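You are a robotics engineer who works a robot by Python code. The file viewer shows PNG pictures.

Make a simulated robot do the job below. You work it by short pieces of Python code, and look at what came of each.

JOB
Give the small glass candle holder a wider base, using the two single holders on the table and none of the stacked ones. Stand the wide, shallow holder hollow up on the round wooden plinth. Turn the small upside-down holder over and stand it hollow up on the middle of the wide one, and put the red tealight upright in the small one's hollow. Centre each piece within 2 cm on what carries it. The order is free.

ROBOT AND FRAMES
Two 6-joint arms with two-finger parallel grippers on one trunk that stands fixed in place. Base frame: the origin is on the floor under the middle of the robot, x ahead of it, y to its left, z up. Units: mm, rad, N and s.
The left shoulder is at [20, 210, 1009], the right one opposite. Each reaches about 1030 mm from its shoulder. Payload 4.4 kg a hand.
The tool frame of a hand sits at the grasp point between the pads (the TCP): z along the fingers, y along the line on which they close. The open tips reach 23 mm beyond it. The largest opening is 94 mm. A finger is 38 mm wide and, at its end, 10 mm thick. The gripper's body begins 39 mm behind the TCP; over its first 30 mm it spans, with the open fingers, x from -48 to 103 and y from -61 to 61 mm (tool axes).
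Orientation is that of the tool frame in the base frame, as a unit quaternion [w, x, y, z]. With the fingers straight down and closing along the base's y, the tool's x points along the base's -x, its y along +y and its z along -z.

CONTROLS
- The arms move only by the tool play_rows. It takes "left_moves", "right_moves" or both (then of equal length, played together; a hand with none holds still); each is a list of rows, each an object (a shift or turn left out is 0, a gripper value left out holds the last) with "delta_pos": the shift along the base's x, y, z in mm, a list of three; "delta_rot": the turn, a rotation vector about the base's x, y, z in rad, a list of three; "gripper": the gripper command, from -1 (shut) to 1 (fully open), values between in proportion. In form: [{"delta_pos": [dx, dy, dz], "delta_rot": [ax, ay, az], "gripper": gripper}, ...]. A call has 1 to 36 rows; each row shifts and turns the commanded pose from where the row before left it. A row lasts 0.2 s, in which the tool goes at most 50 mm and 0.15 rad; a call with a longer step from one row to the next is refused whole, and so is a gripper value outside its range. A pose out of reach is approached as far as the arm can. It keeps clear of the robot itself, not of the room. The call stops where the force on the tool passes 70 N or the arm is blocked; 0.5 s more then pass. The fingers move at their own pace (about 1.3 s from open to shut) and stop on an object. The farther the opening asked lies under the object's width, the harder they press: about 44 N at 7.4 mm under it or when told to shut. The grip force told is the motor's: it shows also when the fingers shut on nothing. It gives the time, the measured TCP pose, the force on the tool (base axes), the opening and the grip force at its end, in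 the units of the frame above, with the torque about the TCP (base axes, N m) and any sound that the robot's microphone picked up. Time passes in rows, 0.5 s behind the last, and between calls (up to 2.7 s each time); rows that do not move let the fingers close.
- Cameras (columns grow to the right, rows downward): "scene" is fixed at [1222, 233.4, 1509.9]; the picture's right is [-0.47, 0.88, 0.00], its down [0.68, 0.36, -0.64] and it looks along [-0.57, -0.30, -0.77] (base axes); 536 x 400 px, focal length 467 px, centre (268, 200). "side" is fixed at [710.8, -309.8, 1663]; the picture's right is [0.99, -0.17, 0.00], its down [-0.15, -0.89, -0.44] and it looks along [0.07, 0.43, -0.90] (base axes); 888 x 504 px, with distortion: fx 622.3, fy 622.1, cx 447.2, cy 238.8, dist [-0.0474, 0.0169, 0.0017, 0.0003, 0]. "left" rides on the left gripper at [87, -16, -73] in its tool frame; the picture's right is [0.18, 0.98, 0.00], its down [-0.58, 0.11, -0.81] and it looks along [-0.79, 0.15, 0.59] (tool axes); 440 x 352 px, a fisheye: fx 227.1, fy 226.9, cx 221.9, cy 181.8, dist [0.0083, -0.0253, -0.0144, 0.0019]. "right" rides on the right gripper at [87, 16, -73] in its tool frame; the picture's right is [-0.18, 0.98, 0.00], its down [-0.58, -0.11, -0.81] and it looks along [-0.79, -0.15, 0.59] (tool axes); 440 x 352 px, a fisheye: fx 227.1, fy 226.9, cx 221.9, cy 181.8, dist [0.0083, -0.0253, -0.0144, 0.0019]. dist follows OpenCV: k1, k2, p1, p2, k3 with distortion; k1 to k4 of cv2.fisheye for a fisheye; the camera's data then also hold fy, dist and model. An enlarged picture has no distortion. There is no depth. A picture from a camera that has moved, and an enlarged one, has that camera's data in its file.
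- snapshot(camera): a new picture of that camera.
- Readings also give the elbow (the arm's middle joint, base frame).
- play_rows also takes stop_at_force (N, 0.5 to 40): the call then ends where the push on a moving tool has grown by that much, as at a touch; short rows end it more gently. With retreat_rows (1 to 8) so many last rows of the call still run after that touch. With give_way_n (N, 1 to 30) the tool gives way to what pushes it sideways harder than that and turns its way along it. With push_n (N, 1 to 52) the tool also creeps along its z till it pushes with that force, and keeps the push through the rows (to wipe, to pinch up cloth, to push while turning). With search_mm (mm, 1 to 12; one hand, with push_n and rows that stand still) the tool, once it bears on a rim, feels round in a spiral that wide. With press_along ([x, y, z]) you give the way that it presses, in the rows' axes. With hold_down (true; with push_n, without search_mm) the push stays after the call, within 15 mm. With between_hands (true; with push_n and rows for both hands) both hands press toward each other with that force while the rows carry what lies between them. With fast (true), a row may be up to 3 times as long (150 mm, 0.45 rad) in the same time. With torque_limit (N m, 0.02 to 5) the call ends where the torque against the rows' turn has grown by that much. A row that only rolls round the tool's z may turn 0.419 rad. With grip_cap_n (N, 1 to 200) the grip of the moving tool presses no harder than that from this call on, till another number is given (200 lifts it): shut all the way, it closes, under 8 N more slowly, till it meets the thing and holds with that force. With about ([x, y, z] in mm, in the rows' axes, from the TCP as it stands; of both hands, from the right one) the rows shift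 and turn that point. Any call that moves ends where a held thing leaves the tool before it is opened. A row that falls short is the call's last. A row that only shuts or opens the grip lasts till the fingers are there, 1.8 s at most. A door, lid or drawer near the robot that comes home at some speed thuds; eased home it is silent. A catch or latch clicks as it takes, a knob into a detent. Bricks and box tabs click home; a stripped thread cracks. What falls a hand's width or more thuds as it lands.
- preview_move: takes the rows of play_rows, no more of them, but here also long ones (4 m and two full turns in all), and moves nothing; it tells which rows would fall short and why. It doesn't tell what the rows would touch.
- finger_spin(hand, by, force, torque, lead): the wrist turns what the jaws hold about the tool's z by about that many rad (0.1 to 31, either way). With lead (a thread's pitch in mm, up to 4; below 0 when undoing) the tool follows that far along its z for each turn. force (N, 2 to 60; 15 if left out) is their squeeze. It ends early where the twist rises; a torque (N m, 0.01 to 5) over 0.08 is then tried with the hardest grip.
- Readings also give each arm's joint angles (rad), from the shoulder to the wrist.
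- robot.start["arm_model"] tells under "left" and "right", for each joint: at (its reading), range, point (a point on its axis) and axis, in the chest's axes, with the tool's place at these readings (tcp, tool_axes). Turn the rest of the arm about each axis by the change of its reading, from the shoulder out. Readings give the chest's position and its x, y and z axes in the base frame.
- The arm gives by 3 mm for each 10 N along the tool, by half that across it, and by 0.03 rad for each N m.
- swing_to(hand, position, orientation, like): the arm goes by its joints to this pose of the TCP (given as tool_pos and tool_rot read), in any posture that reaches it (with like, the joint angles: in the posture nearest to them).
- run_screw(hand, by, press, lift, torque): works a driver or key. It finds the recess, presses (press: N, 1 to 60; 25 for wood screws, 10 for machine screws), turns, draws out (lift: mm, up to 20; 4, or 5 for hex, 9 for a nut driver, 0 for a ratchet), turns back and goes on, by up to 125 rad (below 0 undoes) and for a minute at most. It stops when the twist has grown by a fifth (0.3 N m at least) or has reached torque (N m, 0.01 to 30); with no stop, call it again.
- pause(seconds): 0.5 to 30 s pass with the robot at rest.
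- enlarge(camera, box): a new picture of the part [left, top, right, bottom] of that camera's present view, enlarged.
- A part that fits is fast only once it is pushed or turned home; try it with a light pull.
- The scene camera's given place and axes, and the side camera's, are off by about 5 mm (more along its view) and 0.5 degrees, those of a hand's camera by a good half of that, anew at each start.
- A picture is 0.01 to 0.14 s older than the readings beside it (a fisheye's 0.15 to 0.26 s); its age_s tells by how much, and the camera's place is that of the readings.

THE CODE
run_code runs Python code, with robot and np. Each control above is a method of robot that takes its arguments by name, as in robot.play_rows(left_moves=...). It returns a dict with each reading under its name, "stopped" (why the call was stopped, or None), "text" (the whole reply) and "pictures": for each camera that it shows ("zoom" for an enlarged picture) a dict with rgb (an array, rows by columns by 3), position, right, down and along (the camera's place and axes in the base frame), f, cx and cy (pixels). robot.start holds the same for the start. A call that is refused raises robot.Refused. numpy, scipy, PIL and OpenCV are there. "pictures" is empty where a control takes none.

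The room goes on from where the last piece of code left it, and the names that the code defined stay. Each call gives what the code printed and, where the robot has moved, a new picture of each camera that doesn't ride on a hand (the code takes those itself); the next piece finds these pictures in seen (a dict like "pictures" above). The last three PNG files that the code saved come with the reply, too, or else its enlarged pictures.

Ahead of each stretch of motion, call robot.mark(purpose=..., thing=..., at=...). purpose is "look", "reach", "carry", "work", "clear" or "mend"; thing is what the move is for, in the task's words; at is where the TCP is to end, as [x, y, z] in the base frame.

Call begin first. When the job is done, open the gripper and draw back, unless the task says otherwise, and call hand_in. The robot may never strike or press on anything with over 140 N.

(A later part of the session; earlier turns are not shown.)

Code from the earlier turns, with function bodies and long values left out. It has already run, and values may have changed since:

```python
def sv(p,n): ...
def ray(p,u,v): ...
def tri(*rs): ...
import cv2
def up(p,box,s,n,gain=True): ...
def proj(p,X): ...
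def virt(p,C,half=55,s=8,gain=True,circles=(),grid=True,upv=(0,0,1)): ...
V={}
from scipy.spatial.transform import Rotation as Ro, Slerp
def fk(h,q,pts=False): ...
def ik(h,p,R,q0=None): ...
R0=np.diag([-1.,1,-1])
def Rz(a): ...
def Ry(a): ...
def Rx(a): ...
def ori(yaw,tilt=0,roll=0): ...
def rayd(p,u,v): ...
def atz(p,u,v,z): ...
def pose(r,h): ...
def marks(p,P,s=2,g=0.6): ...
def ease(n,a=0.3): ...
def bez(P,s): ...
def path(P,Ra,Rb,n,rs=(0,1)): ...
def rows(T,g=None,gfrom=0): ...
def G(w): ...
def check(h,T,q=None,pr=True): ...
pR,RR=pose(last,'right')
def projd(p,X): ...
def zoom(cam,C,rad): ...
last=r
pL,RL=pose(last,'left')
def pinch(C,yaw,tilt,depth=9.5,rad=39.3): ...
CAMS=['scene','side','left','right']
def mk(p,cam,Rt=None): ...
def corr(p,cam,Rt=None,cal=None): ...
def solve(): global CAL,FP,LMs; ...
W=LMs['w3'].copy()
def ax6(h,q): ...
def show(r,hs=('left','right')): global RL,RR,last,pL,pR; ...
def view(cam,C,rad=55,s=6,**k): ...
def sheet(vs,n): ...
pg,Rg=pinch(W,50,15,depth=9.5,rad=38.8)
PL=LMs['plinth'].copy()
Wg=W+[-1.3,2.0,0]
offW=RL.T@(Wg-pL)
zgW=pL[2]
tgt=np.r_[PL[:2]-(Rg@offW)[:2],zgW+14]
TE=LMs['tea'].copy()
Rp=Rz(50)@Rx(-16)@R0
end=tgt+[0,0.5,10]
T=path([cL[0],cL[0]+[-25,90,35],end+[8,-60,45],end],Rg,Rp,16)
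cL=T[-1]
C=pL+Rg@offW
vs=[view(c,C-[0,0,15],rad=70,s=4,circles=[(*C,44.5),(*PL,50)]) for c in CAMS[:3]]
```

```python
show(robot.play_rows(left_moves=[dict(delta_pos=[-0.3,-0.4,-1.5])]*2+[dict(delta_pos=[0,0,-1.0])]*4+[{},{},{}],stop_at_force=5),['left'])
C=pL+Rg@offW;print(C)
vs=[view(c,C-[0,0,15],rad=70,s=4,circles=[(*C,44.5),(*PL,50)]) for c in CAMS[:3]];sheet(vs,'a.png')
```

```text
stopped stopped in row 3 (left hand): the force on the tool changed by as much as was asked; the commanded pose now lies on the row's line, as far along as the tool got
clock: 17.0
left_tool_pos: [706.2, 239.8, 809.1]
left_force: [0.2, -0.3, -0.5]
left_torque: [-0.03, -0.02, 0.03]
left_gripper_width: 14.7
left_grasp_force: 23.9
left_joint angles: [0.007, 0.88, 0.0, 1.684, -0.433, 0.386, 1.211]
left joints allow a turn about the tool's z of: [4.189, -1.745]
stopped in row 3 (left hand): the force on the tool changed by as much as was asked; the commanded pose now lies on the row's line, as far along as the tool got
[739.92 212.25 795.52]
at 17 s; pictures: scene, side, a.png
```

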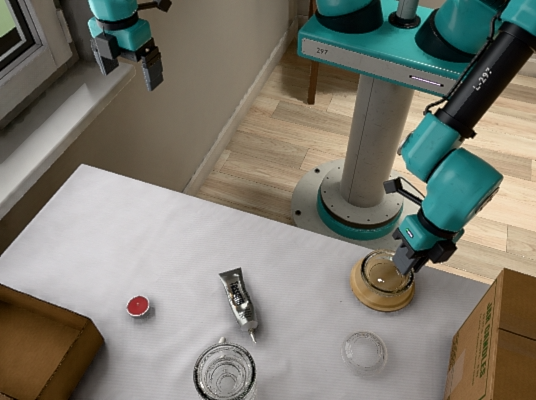

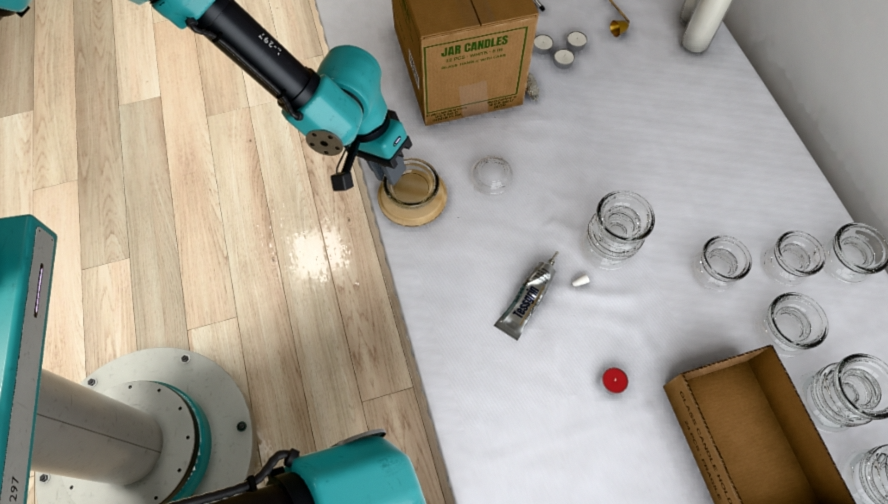

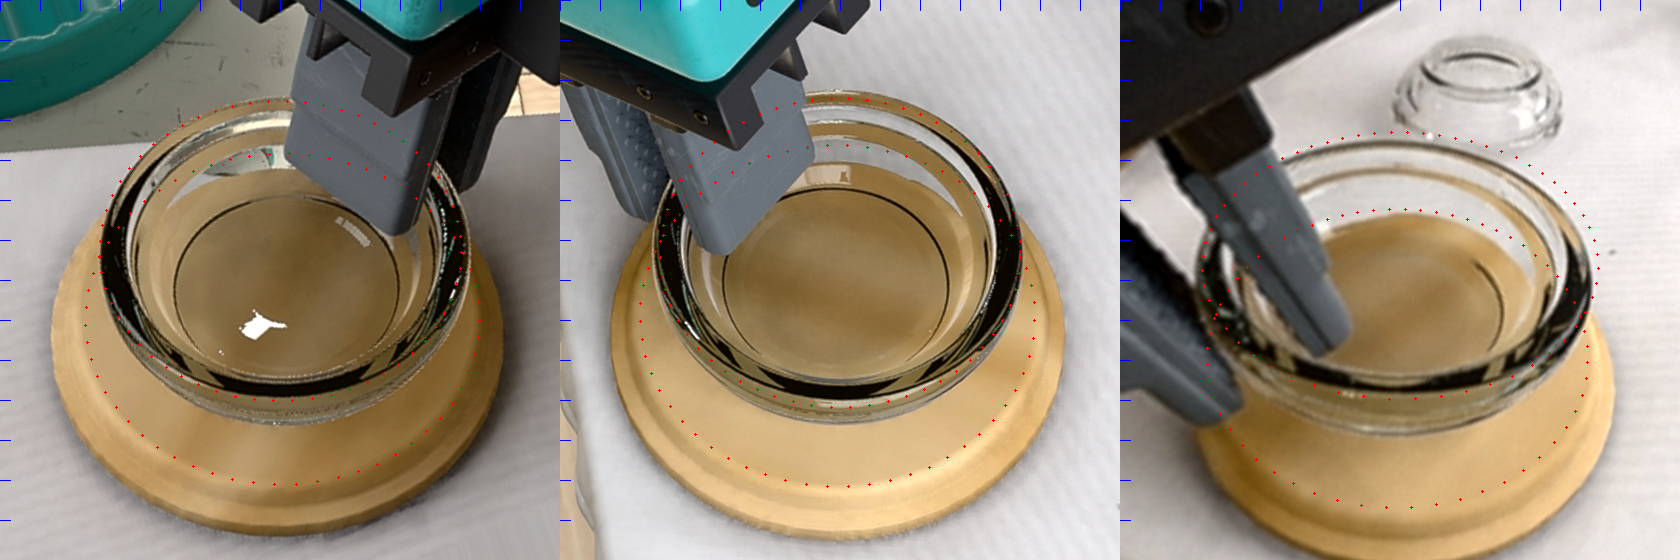

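```python
SM=LMs['small'].copy()
Rs=ori(0,5);ps=np.array([SM[0]-1,SM[1],752.])-23*Rs[:,2];hs=ps+[0,0,22]
T=path([pL,pL+[-8,6,70],hs+[-25,0,95],hs],Rp,Rs,14,rs=(0.08,0.95))
check('left',T,last['left_joint angles'])
for i,(p,R) in enumerate(T):
    w=16 if i<4 else 47
    c=np.array([p+R@[x,y,23] for x in(-19,19) for y in(-w-10,w+10)]);print(i,p,c[:,2].min().round(1),c[:,0].min().round())
print(robot.preview_move(left_moves=rows(T+[(ps,Rs)]))['text'])
robot.mark(purpose='clear',thing='wide, shallow holder',at=T[3][0].tolist())
robot.play_rows(left_moves=[dict(gripper=G(31))])
robot.mark(purpose='reach',thing='small upside-down holder',at=ps.tolist())
show(robot.play_rows(left_moves=rows(T,1,gfrom=4)+[{}]),['left']);cL=T[-1];print(hs,Ro.from_matrix(RL@Rs.T).as_rotvec()*57.3)
cs=[(*SM,25),(*SM[:2],750,38),(*SM[:2],757.5,38)]
vs=[view(c,SM-[0,0,12],rad=60,s=5,circles=cs) for c in CAMS[:3]];sheet(vs,'a.png')
W2=np.array([740,213,793.])
vs2=[view(c,W2-[0,0,12],rad=65,s=5,circles=[(*W2,44.5),(*PL[:2],766,50)]) for c in CAMS[:2]];sheet(vs2,'b.png')
```

```text
left err 0.0 dq [0.01 0.08 0.   0.15 0.02 0.08 0.11] end [-0.04  1.41  0.    0.51 -0.38  1.17  0.17] min|j6| 0.39 step 22.7 0.094
0 [706.2 239.8 809.1] 779.8 680.0
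1 [705.91 240.14 813.29] 784.0 679.0
2 [706.8  240.73 822.95] 793.7 680.0
3 [711.86 241.04 835.49] 806.3 685.0
4 [722.81 240.67 847.69] 811.3 676.0
5 [738.72 239.61 857.07] 821.7 695.0
6 [757.98 238.04 862.88] 828.7 717.0
7 [779.33 236.15 864.88] 832.1 741.0
8 [801.47 234.1  862.86] 831.5 767.0
9 [823.14 232.1  856.6 ] 826.8 793.0
10 [843.05 230.31 845.86] 817.8 817.0
11 [859.35 228.97 831.12] 804.7 837.0
12 [870.06 228.25 815.21] 790.2 852.0
13 [875.4  228.03 802.5 ] 777.9 858.0
14 [877.06 228.01 796.91] 772.3 860.0
every row is in reach
stopped None
clock: 21.0
left_tool_pos: [875.3, 228.9, 797.6]
left_force: [-0.1, -0.9, 0.9]
left_torque: [0.01, 0.01, 0.03]
left_gripper_width: 93.7
left_grasp_force: 0.1
left_joint angles: [-0.042, 1.393, 0.0, 0.541, -0.386, 1.154, 0.169]
left joints allow a turn about the tool's z of: [3.142, -2.793]
[877.06 228.01 796.91] [-0.22 -0.39 -0.24]
at 21 s; pictures: scene, side, a.png, b.png
```

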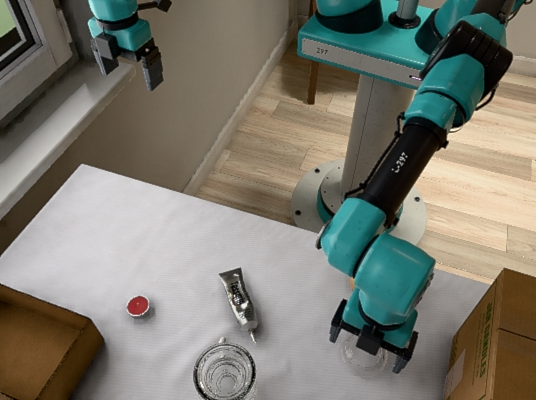

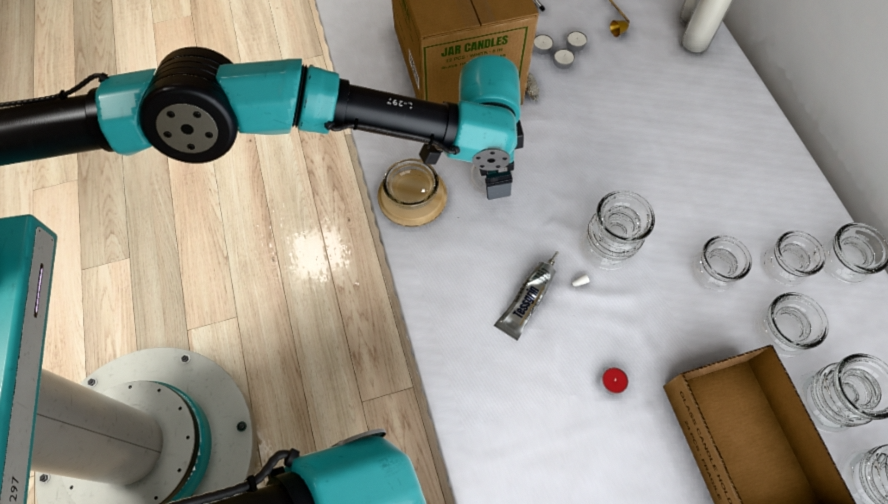

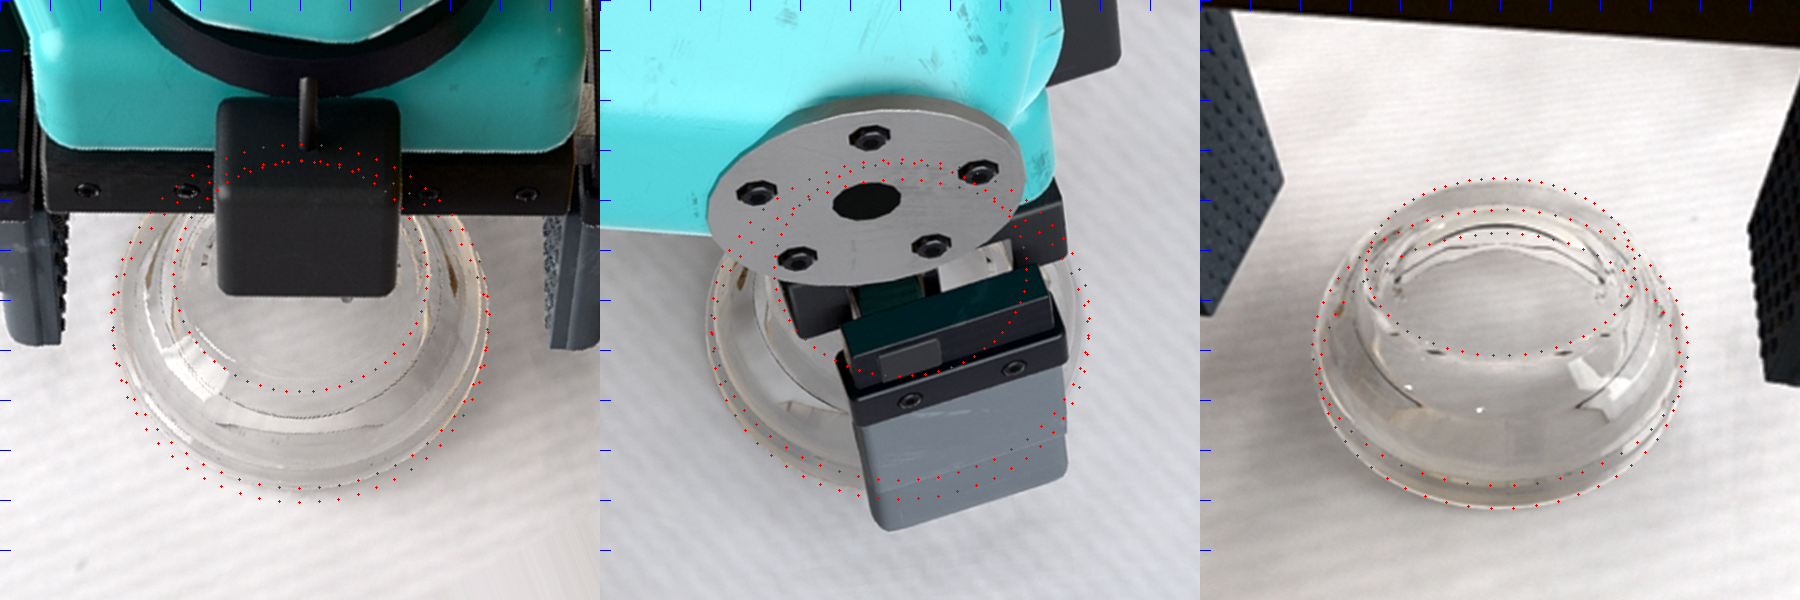

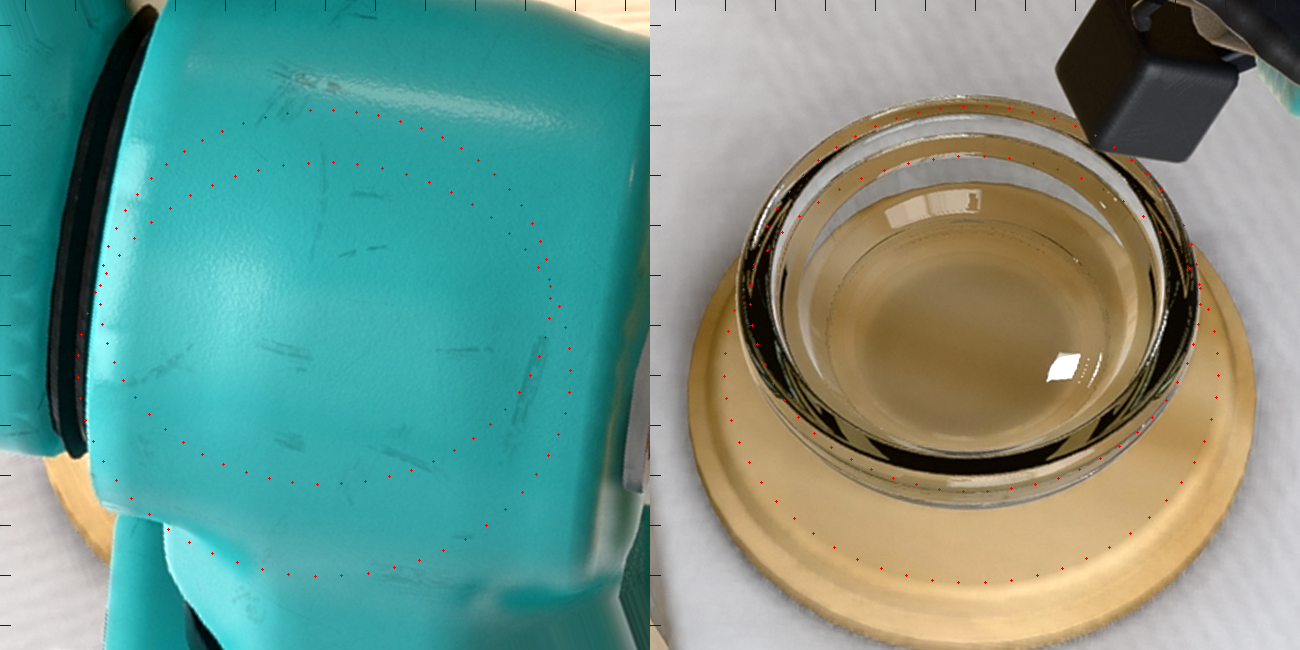

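```python
show(robot.play_rows(left_moves=[dict(delta_pos=[0.3,-0.1,-4.4])]*4+[dict(delta_pos=[0,0,-2]),dict(delta_pos=[0,0,-1.2]),dict(delta_pos=[0,0,-1.0]),{},{}],stop_at_force=5),['left'])
print(Ro.from_matrix(RL@Rs.T).as_rotvec()*57.3)
SM=np.array([879.3,228.3,775.5]);cs=[(*SM,25),(*SM[:2],750,38),(*SM[:2],757.5,38)]
vs=[view(c,SM-[0,0,18],rad=65,s=6) for c in ['scene','left']];sheet(vs,'a.png')
print(np.array([pL+RL@[x,y,23] for x in(-19,19) for y in(-47,47)]))
```

```text
stopped None
clock: 22.9
left_tool_pos: [876.9, 227.6, 776.0]
left_force: [-0.1, -0.2, 0.4]
left_mean force: [-0.2, 0.24, 0.29]
left_torque: [0.01, 0.0, -0.03]
left_gripper_width: 93.7
left_grasp_force: 0.1
left_joint angles: [-0.035, 1.445, 0.0, 0.48, -0.384, 1.159, 0.159]
left joints allow a turn about the tool's z of: [3.142, -2.793]
[-0.22 -0.39 -0.24]
[[897.78 180.43 755.06]
 [898.17 274.43 754.71]
 [859.95 180.58 751.5 ]
 [860.34 274.58 751.14]]
at 23 s; pictures: scene, side, a.png
```

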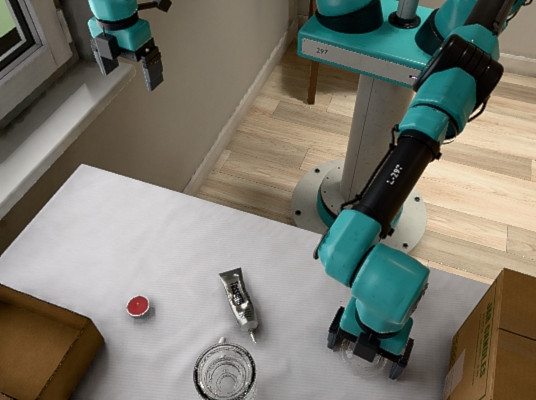

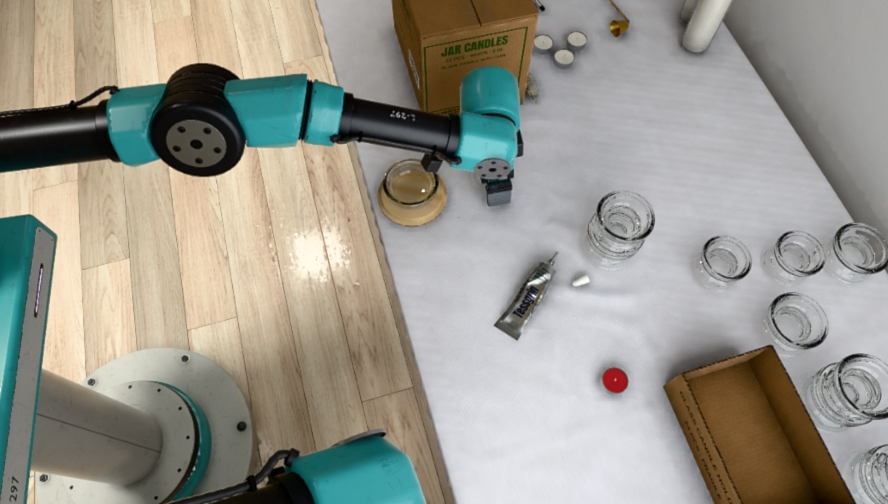

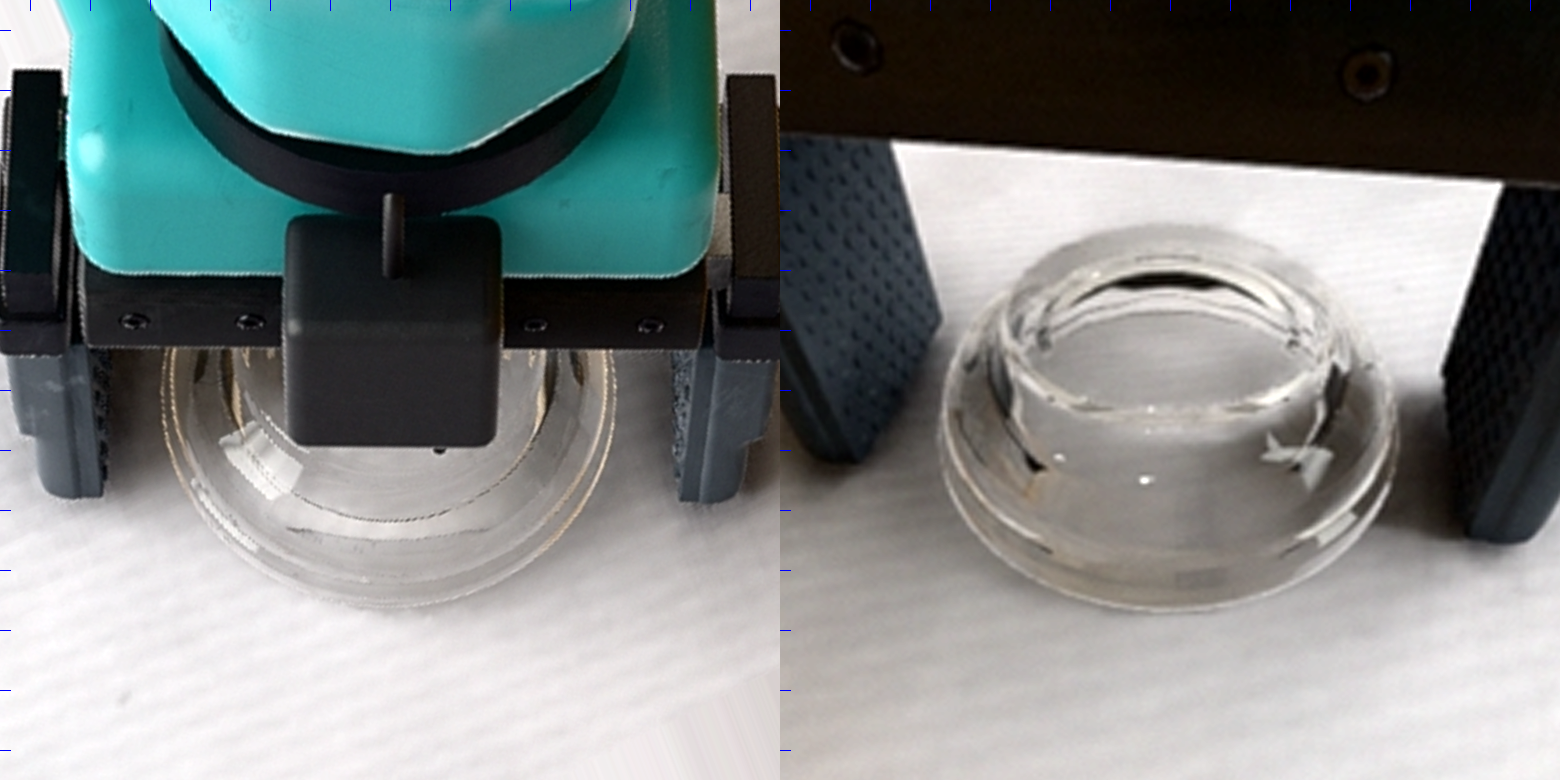

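```python
show(robot.play_rows(left_moves=[dict(delta_pos=[0,0,-1.0]),dict(gripper=-1),{},{}],grip_cap_n=30),['left'])
vs=[view(c,SM-[0,0,18],rad=65,s=6,circles=cs) for c in ['scene','left']];sheet(vs,'a.png')
print(np.array([pL+RL@[x,y,23] for x in(-19,19) for y in(-38,38)]))
```

```text
stopped None
clock: 24.6
left_tool_pos: [878.5, 227.8, 775.0]
left_force: [-0.1, 0.0, -0.3]
left_mean force: [0.17, 0.45, 0.15]
left_torque: [-0.05, 0.0, -0.02]
left_gripper_width: 74.6
left_grasp_force: 29.1
left_joint angles: [-0.033, 1.445, 0.0, 0.48, -0.384, 1.159, 0.159]
left joints allow a turn about the tool's z of: [3.142, -2.793]
[[899.42 189.68 753.95]
 [899.73 265.68 753.82]
 [861.59 189.82 750.39]
 [861.9  265.82 750.25]]
at 25 s; pictures: scene, side, a.png
```

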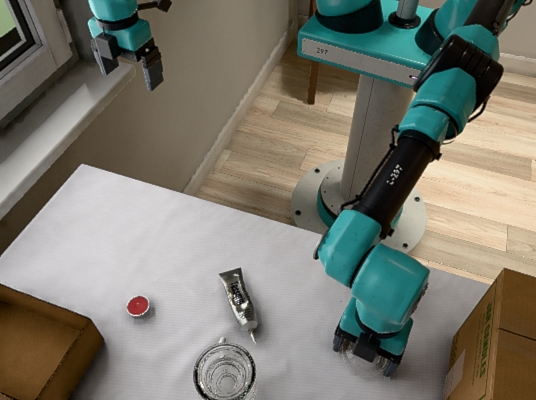

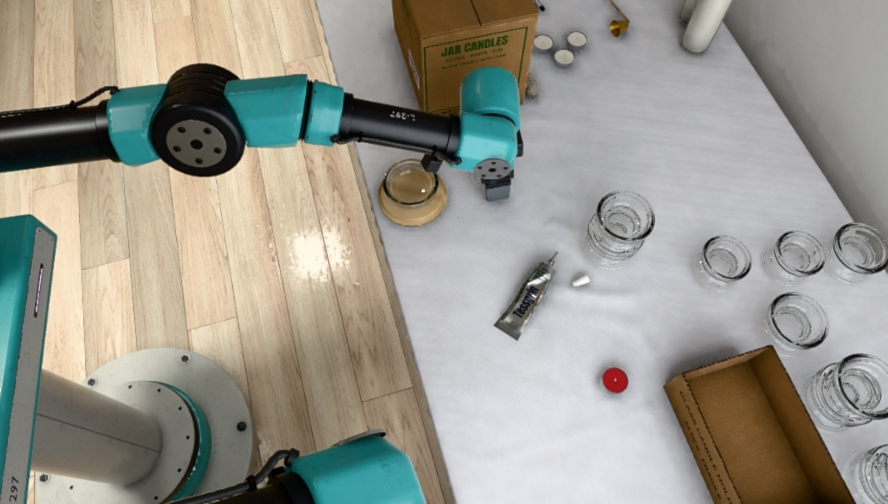

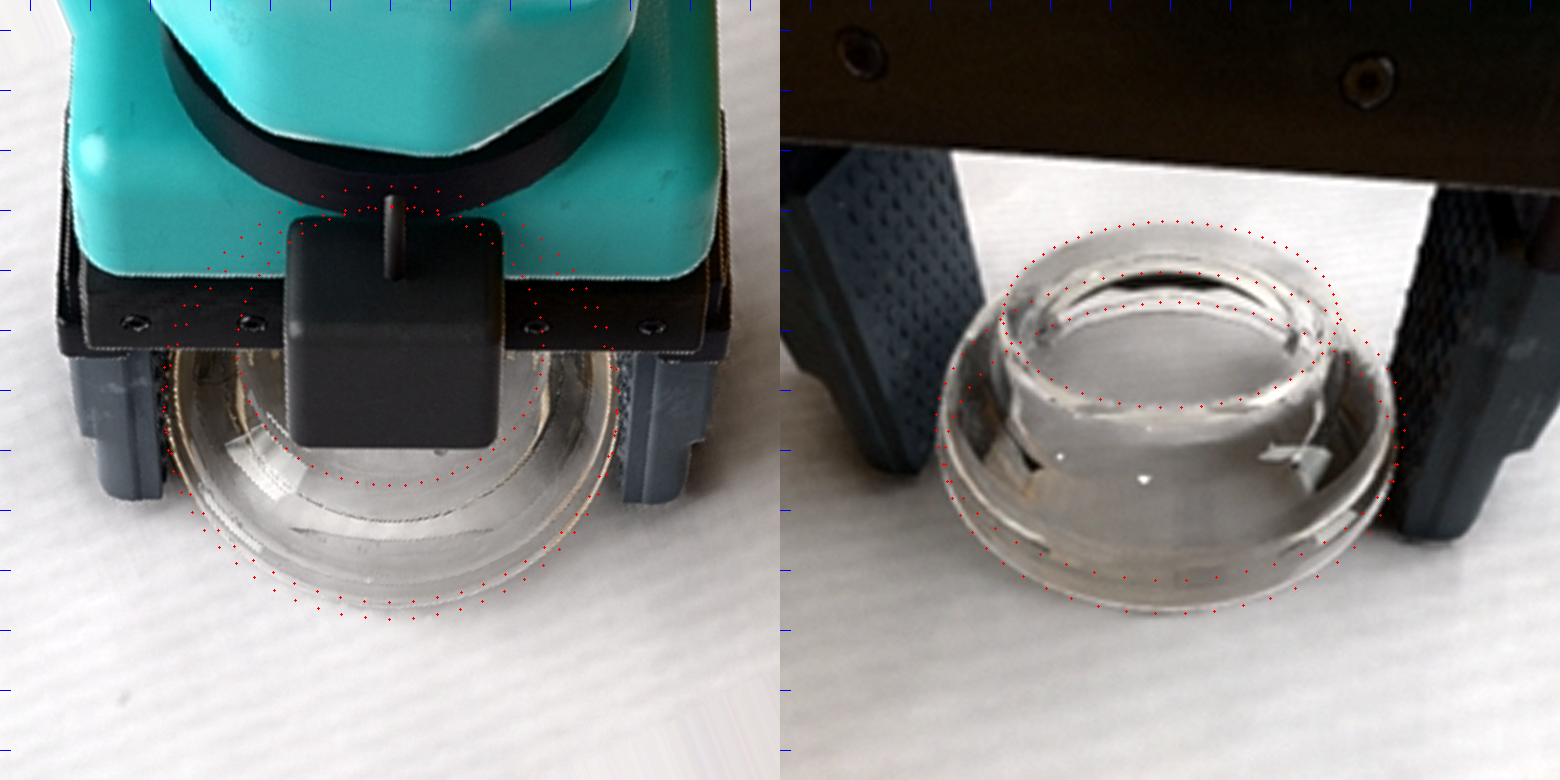

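```python
offS=RL.T@(np.array([879,228,750.])-pL);RS=RL.T@R0;print(offS)
qL=last['left_joint angles'];qR=last['right_joint angles']
def plan(Hp,az=0,roll=0):
    M=Rz(az)@Ry(roll)
    Ro_=M@Rx(-90)@R0;RLh=Ro_@RS.T;pLh=Hp-RLh@offS
    RRh=M@Rx(90)@ori(90);pRh=Hp-RRh[:,2]*(23-6)
    return Ro_,pLh,RLh,pRh,RRh
for Hp,az,roll in [([780,20,930],0,0),([770,20,940],0,-20),([770,20,940],0,20)]:
    Hp=np.array(Hp,float);Ro_,pLh,RLh,pRh,RRh=plan(Hp,az,roll)
    TL=path([pL,pL+[-3,0,80],pLh+[15,70,0],pLh],RL,RLh,20,rs=(0.12,1))
    pre=pRh-RRh[:,2]*35
    TR=path([pR,pR+[50,60,-30],pre-RRh[:,2]*90,pre],RR,RRh,20)
    print(Hp,az,roll);QL=check('left',TL,qL);QR=check('right',TR,qR)
    print(fk('left',QL[-1],True)[2][3:],fk('right',QR[-1],True)[2][3:],ax6('left',QL[-1]),ax6('right',QR[-1]))
    for yaw in (90,120):
        T2=path([pRh,pRh+[0,60,0],[739,215,900],[739,215,817]],RRh,ori(yaw),18);check('right',T2,QR[-1])
```

```text
[ 1.85  0.25 24.94]
[780.  20. 930.] 0 0
left err 0.0 dq [0.01 0.04 0.   0.05 0.13 0.03 0.06] end [ 0.03  1.16  0.    0.98  1.31  1.33 -0.56] min|j6| 1.12 step 19.7 0.113
right err 0.0 dq [0.01 0.05 0.   0.06 0.17 0.09 0.21] end [ 0.01  1.2   0.    0.89  1.26  1.41 -2.06] min|j6| 0.69 step 23.8 0.132
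[[ 464.98  272.4  1146.38]
 [ 586.97  265.6  1118.36]
 [ 762.89  221.22  929.83]
 [ 769.45  151.53  929.98]] [[ 471.21 -257.47 1131.53]
 [ 594.48 -250.35 1109.67]
 [ 780.01 -209.    929.93]
 [ 779.98 -139.    929.94]] [-0.52 -0.05 -0.85] [0.47 0.   0.88]
right err 0.0 dq [0.05 0.05 0.   0.06 0.14 0.07 0.12] end [-0.58  1.52  0.    0.61 -0.31  1.23 -0.85] min|j6| 0.9 step 21.1 0.11
right err 0.0 dq [0.05 0.04 0.   0.04 0.12 0.04 0.07] end [-0.58  1.52  0.    0.61 -0.31  1.23 -1.38] min|j6| 1.07 step 21.1 0.115
[770.  20. 940.] 0 -20
left err 0.0 dq [0.01 0.06 0.   0.06 0.14 0.05 0.09] end [ 0.03  1.13  0.    1.02  1.34  1.35 -0.93] min|j6| 1.0 step 20.6 0.115
right err 0.0 dq [0.01 0.05 0.   0.06 0.2  0.1  0.27] end [ 0.    1.16  0.    0.95  1.27  1.4  -2.43] min|j6| 0.58 step 23.4 0.146
[[ 461.19  276.43 1156.36]
 [ 582.53  268.83 1125.81]
 [ 753.98  221.22  933.98]
 [ 760.1   151.53  936.37]] [[ 466.06 -261.46 1147.74]
 [ 588.76 -252.9  1123.37]
 [ 770.03 -209.    939.93]
 [ 770.   -139.    939.94]] [-0.54 -0.08 -0.84] [0.49 0.   0.87]
right err 0.0 dq [0.05 0.06 0.   0.08 0.16 0.09 0.17] end [-0.58  1.52  0.    0.61 -0.31  1.23 -0.85] min|j6| 0.78 step 21.3 0.112
right err 0.0 dq [0.05 0.05 0.   0.06 0.13 0.06 0.11] end [-0.58  1.52  0.    0.61 -0.31  1.23 -1.38] min|j6| 0.95 step 21.3 0.111
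[770.  20. 940.] 0 20
left err 0.0 dq [0.01 0.04 0.   0.05 0.12 0.03 0.04] end [ 0.02  1.12  0.    1.03  1.29  1.31 -0.21] min|j6| 1.14 step 20.6 0.115
right err 0.0 dq [0.01 0.05 0.   0.05 0.15 0.08 0.17] end [ 0.    1.16  0.    0.95  1.27  1.4  -1.74] min|j6| 0.79 step 23.4 0.12
[[ 458.43  274.75 1165.13]
 [ 580.06  266.34 1136.  ]
 [ 753.86  221.22  945.69]
 [ 760.08  151.53  943.58]] [[ 466.04 -261.48 1147.79]
 [ 588.74 -252.91 1123.4 ]
 [ 769.99 -209.    939.94]
 [ 769.96 -139.    939.95]] [-0.53 -0.02 -0.85] [0.49 0.   0.87]
right err 0.0 dq [0.05 0.05 0.   0.05 0.13 0.05 0.09] end [-0.58  1.52  0.    0.61 -0.31  1.23 -0.85] min|j6| 1.01 step 21.3 0.112
right err 0.0 dq [0.05 0.04 0.   0.03 0.12 0.03 0.03] end [-0.58  1.52  0.    0.61 -0.31  1.23 -1.38] min|j6| 1.19 step 21.3 0.123
at 25 s; pictures: none, as the robot has not moved
```

```python
Hp=np.array([785,25,920.]);Ro_,pLh,RLh,pRh,RRh=plan(Hp,0,15)
TL=path([pL,pL+[-3,0,70],pLh+[20,70,0],pLh],RL,RLh,22,rs=(0.12,1))
pre=pRh-RRh[:,2]*30
TR=path([pR,pR+[50,60,-30],pre-RRh[:,2]*90,pre],RR,RRh,22)
QL=check('left',TL,qL);QR=check('right',TR,qR);print(max(fk('left',q,True)[2][5][1] for q in QL))
t=robot.preview_move(left_moves=rows(TL)+[{}],right_moves=rows(TR+[(pRh,RRh)]))['text'];print(t)
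if t.startswith('every row'):
    robot.mark(purpose='carry',thing='small holder, turned over by passing it to the other hand',at=pLh.tolist())
    show(robot.play_rows(left_moves=rows(TL)+[{}],right_moves=rows(TR)+[{}]));cL=TL[-1];cR=TR[-1];print(cL[0],cR[0])
    def ring(p,R,z,r,n=60):
        t=np.linspace(0,2*np.pi,n,endpoint=False);return p+np.stack([r*np.cos(t),r*np.sin(t),0*t+z],-1)@R.T
    def dots(v,P,col=(255,0,0)):
        for x,y in proj(v,P): cv2.circle(v['rgb'],(int(round(x)),int(round(y))),1,col,-1)
        return v
    def smallpts(p,R): return np.vstack([ring(p,R,0,37),ring(p,R,-7.5,38),ring(p,R,-25.5,25)])
    pO,RO_=pL+RL@offS,RL@RS
    vs=[dots(view(c,pO,rad=65,s=5),smallpts(pO,RO_)) for c in CAMS];sheet(vs,'a.png')
```

```text
left err 0.0 dq [0.01 0.03 0.   0.04 0.11 0.02 0.04] end [ 0.03  1.18  0.    0.95  1.28  1.33 -0.28] min|j6| 1.14 step 17.1 0.104
right err 0.0 dq [0.01 0.05 0.   0.06 0.14 0.07 0.16] end [-0.    1.23  0.    0.85  1.26  1.4  -1.8 ] min|j6| 0.76 step 22.7 0.112
275.7378870204471
every row is in reach
stopped None
clock: 29.3
left_tool_pos: [783.7, 48.6, 920.1]
left_force: [0.2, 0.2, -1.0]
left_torque: [0.0, 0.0, -0.04]
left_gripper_width: 74.6
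left_grasp_force: 29.1
left_joint angles: [0.033, 1.175, 0.0, 0.946, 1.279, 1.328, -0.279]
right_tool_pos: [785.5, -20.1, 919.5]
right_force: [0.0, 0.5, -0.2]
right_torque: [0.01, 0.01, -0.01]
right_gripper_width: 94.0
right_grasp_force: 0.1
right_joint angles: [-0.002, 1.234, 0.0, 0.848, 1.262, 1.403, -1.799]
left joints allow a turn about the tool's z of: [2.618, -3.142]
right joints allow a turn about the tool's z of: [4.712, -1.222]
[784.57  50.   920.32] [785. -22. 920.]
at 29 s; pictures: scene, side, a.png
```

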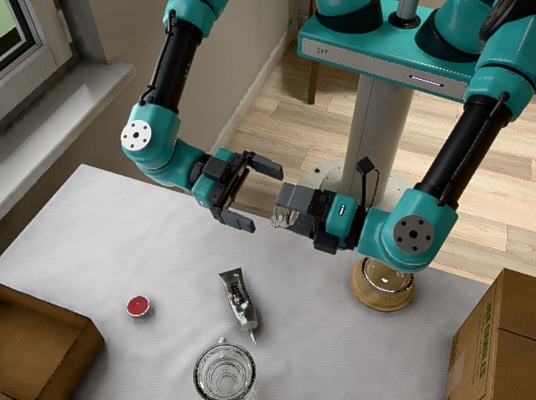

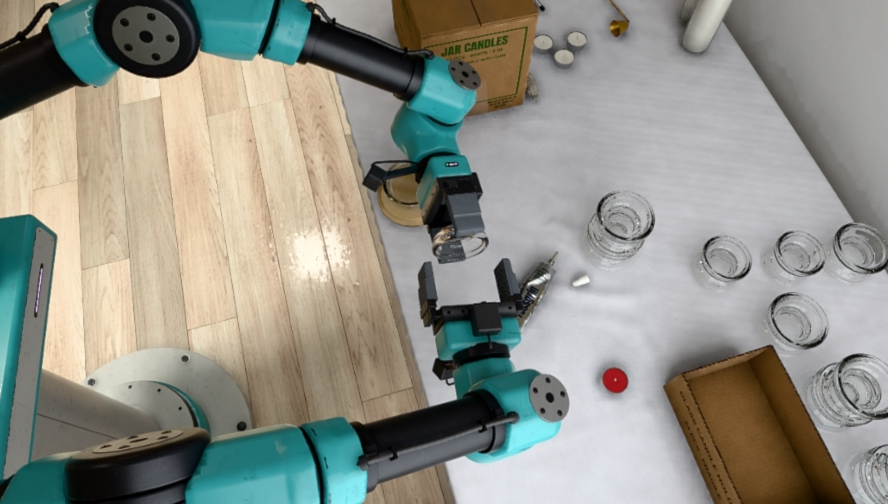

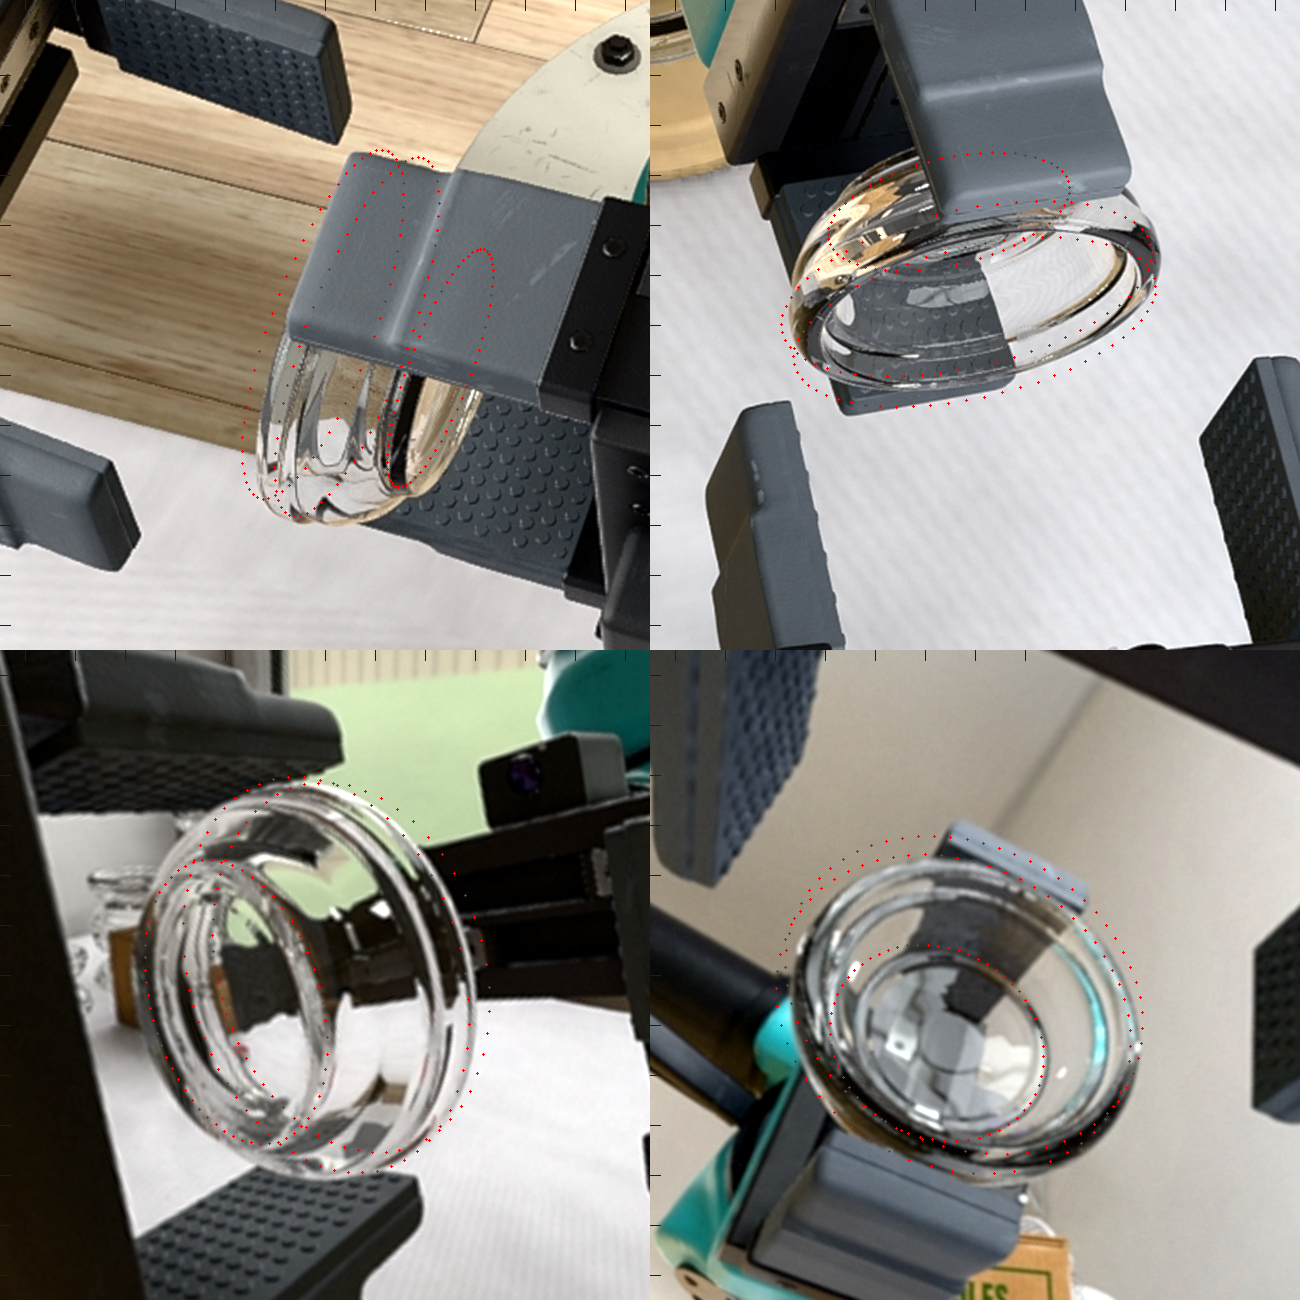

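```python
def tips(p,R,w): return np.array([p+R@[x,s*(w/2+.9),23] for x in np.linspace(-18.5,18.5,9) for s in(-1,1)])
def smallpts(p,R): return np.vstack([ring(p,R,0,35),ring(p,R,-2,37.5),ring(p,R,-7,37.5),ring(p,R,-24,25)])
pO2=pO+RO_@[-0.5,0,-1.7]
for c,n in zip(['scene','side','right'],'abc'):
    v=view(c,pO+[0,-8,0],rad=60,s=9);dots(v,smallpts(pO2,RO_));dots(v,tips(pR,RR,94),(0,255,0));dots(v,tips(pL,RL,74.6),(0,0,255));sv(v,n+'.png');V['h_'+c]=v
print(pO2,RR.T@(pO2-pR),RR.T@RO_)
```

```text
[784.54  25.3  919.6 ] [ 0.1   0.91 45.4 ] [[-0.  1.  0.]
 [ 1.  0.  0.]
 [ 0.  0. -1.]]
at 29 s; pictures: a.png, b.png, c.png
```

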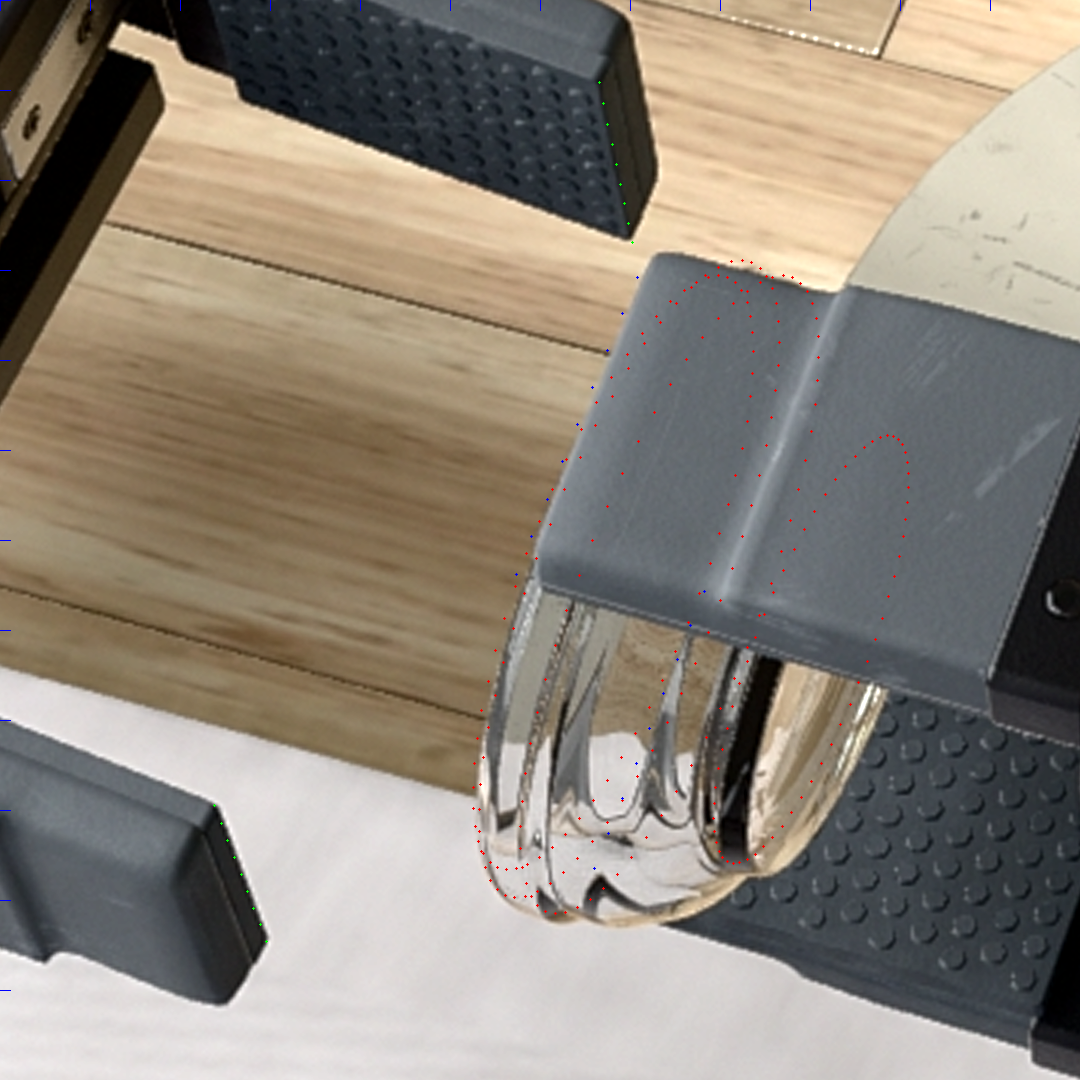

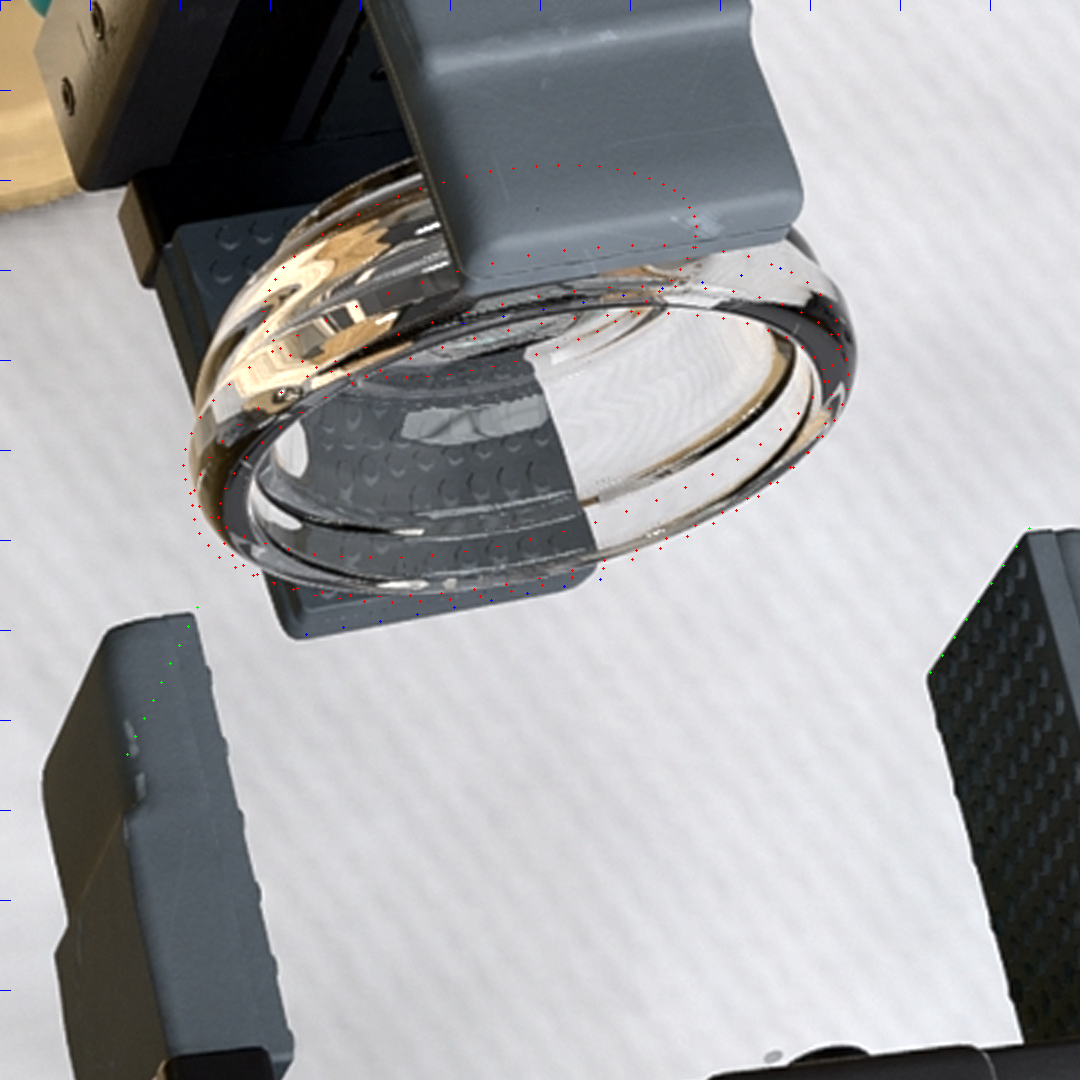

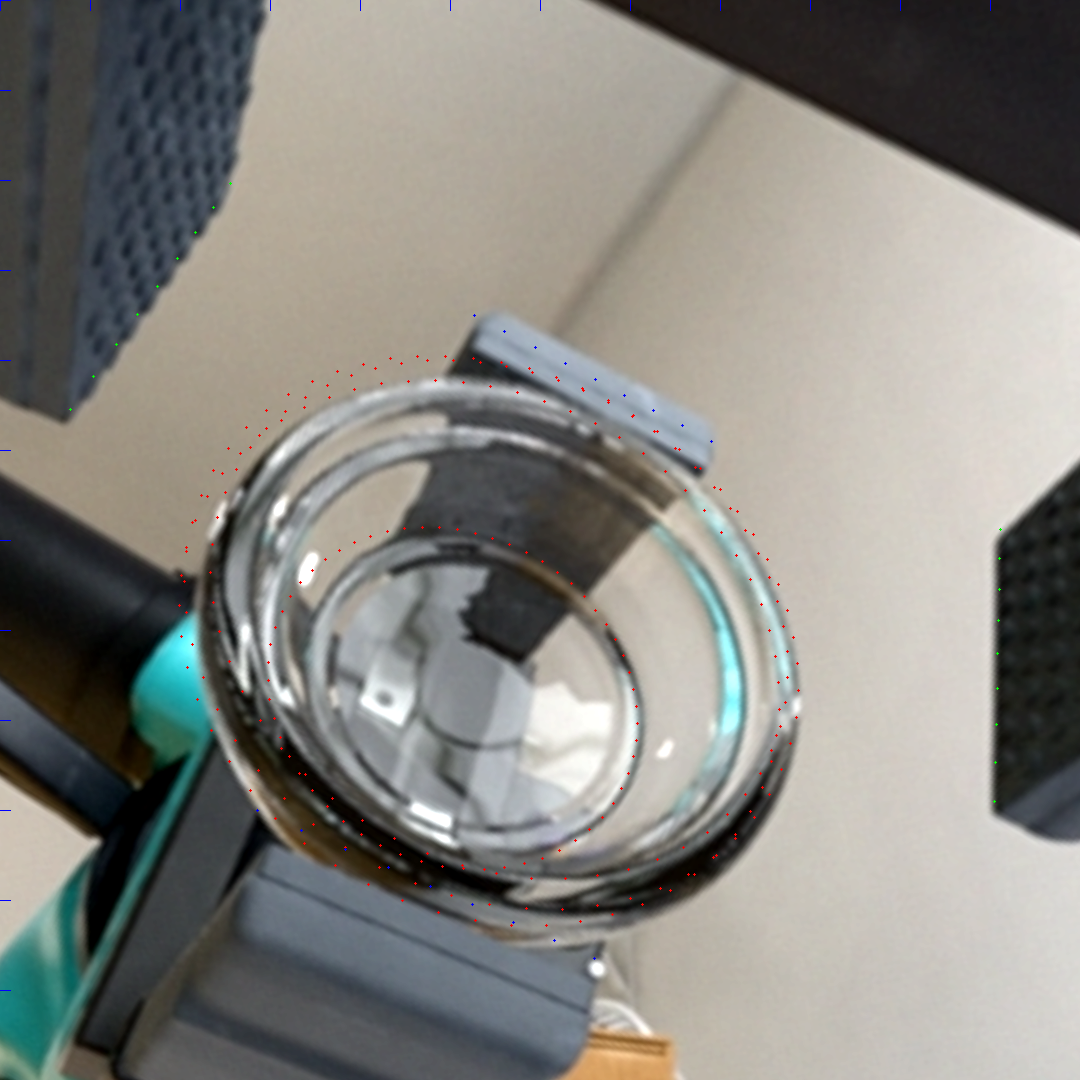

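```python
d=np.array([-0.2,29.3,-0.3])
T=path([cR[0],cR[0]+d],RRh,RRh,5)
robot.mark(purpose='reach',thing='small holder in the left hand',at=(pR+d).tolist())
show(robot.play_rows(right_moves=rows(T,G(86))+[{}]));cR=T[-1]
pO3=pO2+[0.8,0.7,-0.7]
def smallpts(p,R): return np.vstack([ring(p,R,0,35),ring(p,R,-2,37.5),ring(p,R,-7,37.5),ring(p,R,-24.8,25)])
for c,n in zip(['scene','side'],'ab'):
    v=view(c,pO3,rad=60,s=9);dots(v,smallpts(pO3,RO_));dots(v,tips(pR,RR,last['right_gripper_width']),(0,255,0));sv(v,n+'.png')
print(RR.T@(pO3-pR))
```

```text
stopped None
clock: 30.8
left_tool_pos: [783.6, 48.8, 920.0]
left_force: [0.0, 0.4, -1.7]
left_torque: [0.03, -0.05, -0.01]
left_gripper_width: 74.6
left_grasp_force: 28.9
left_joint angles: [0.033, 1.175, 0.0, 0.944, 1.278, 1.328, -0.279]
right_tool_pos: [783.0, 7.9, 918.2]
right_force: [0.3, 0.1, -0.7]
right_torque: [0.04, 0.01, 0.02]
right_gripper_width: 86.1
right_grasp_force: 0.1
right_joint angles: [-0.035, 1.248, 0.0, 0.848, 1.279, 1.372, -1.803]
right joints allow a turn about the tool's z of: [4.712, -1.222]
[-1.29 -2.1  18.09]
at 31 s; pictures: scene, side, a.png, b.png
```

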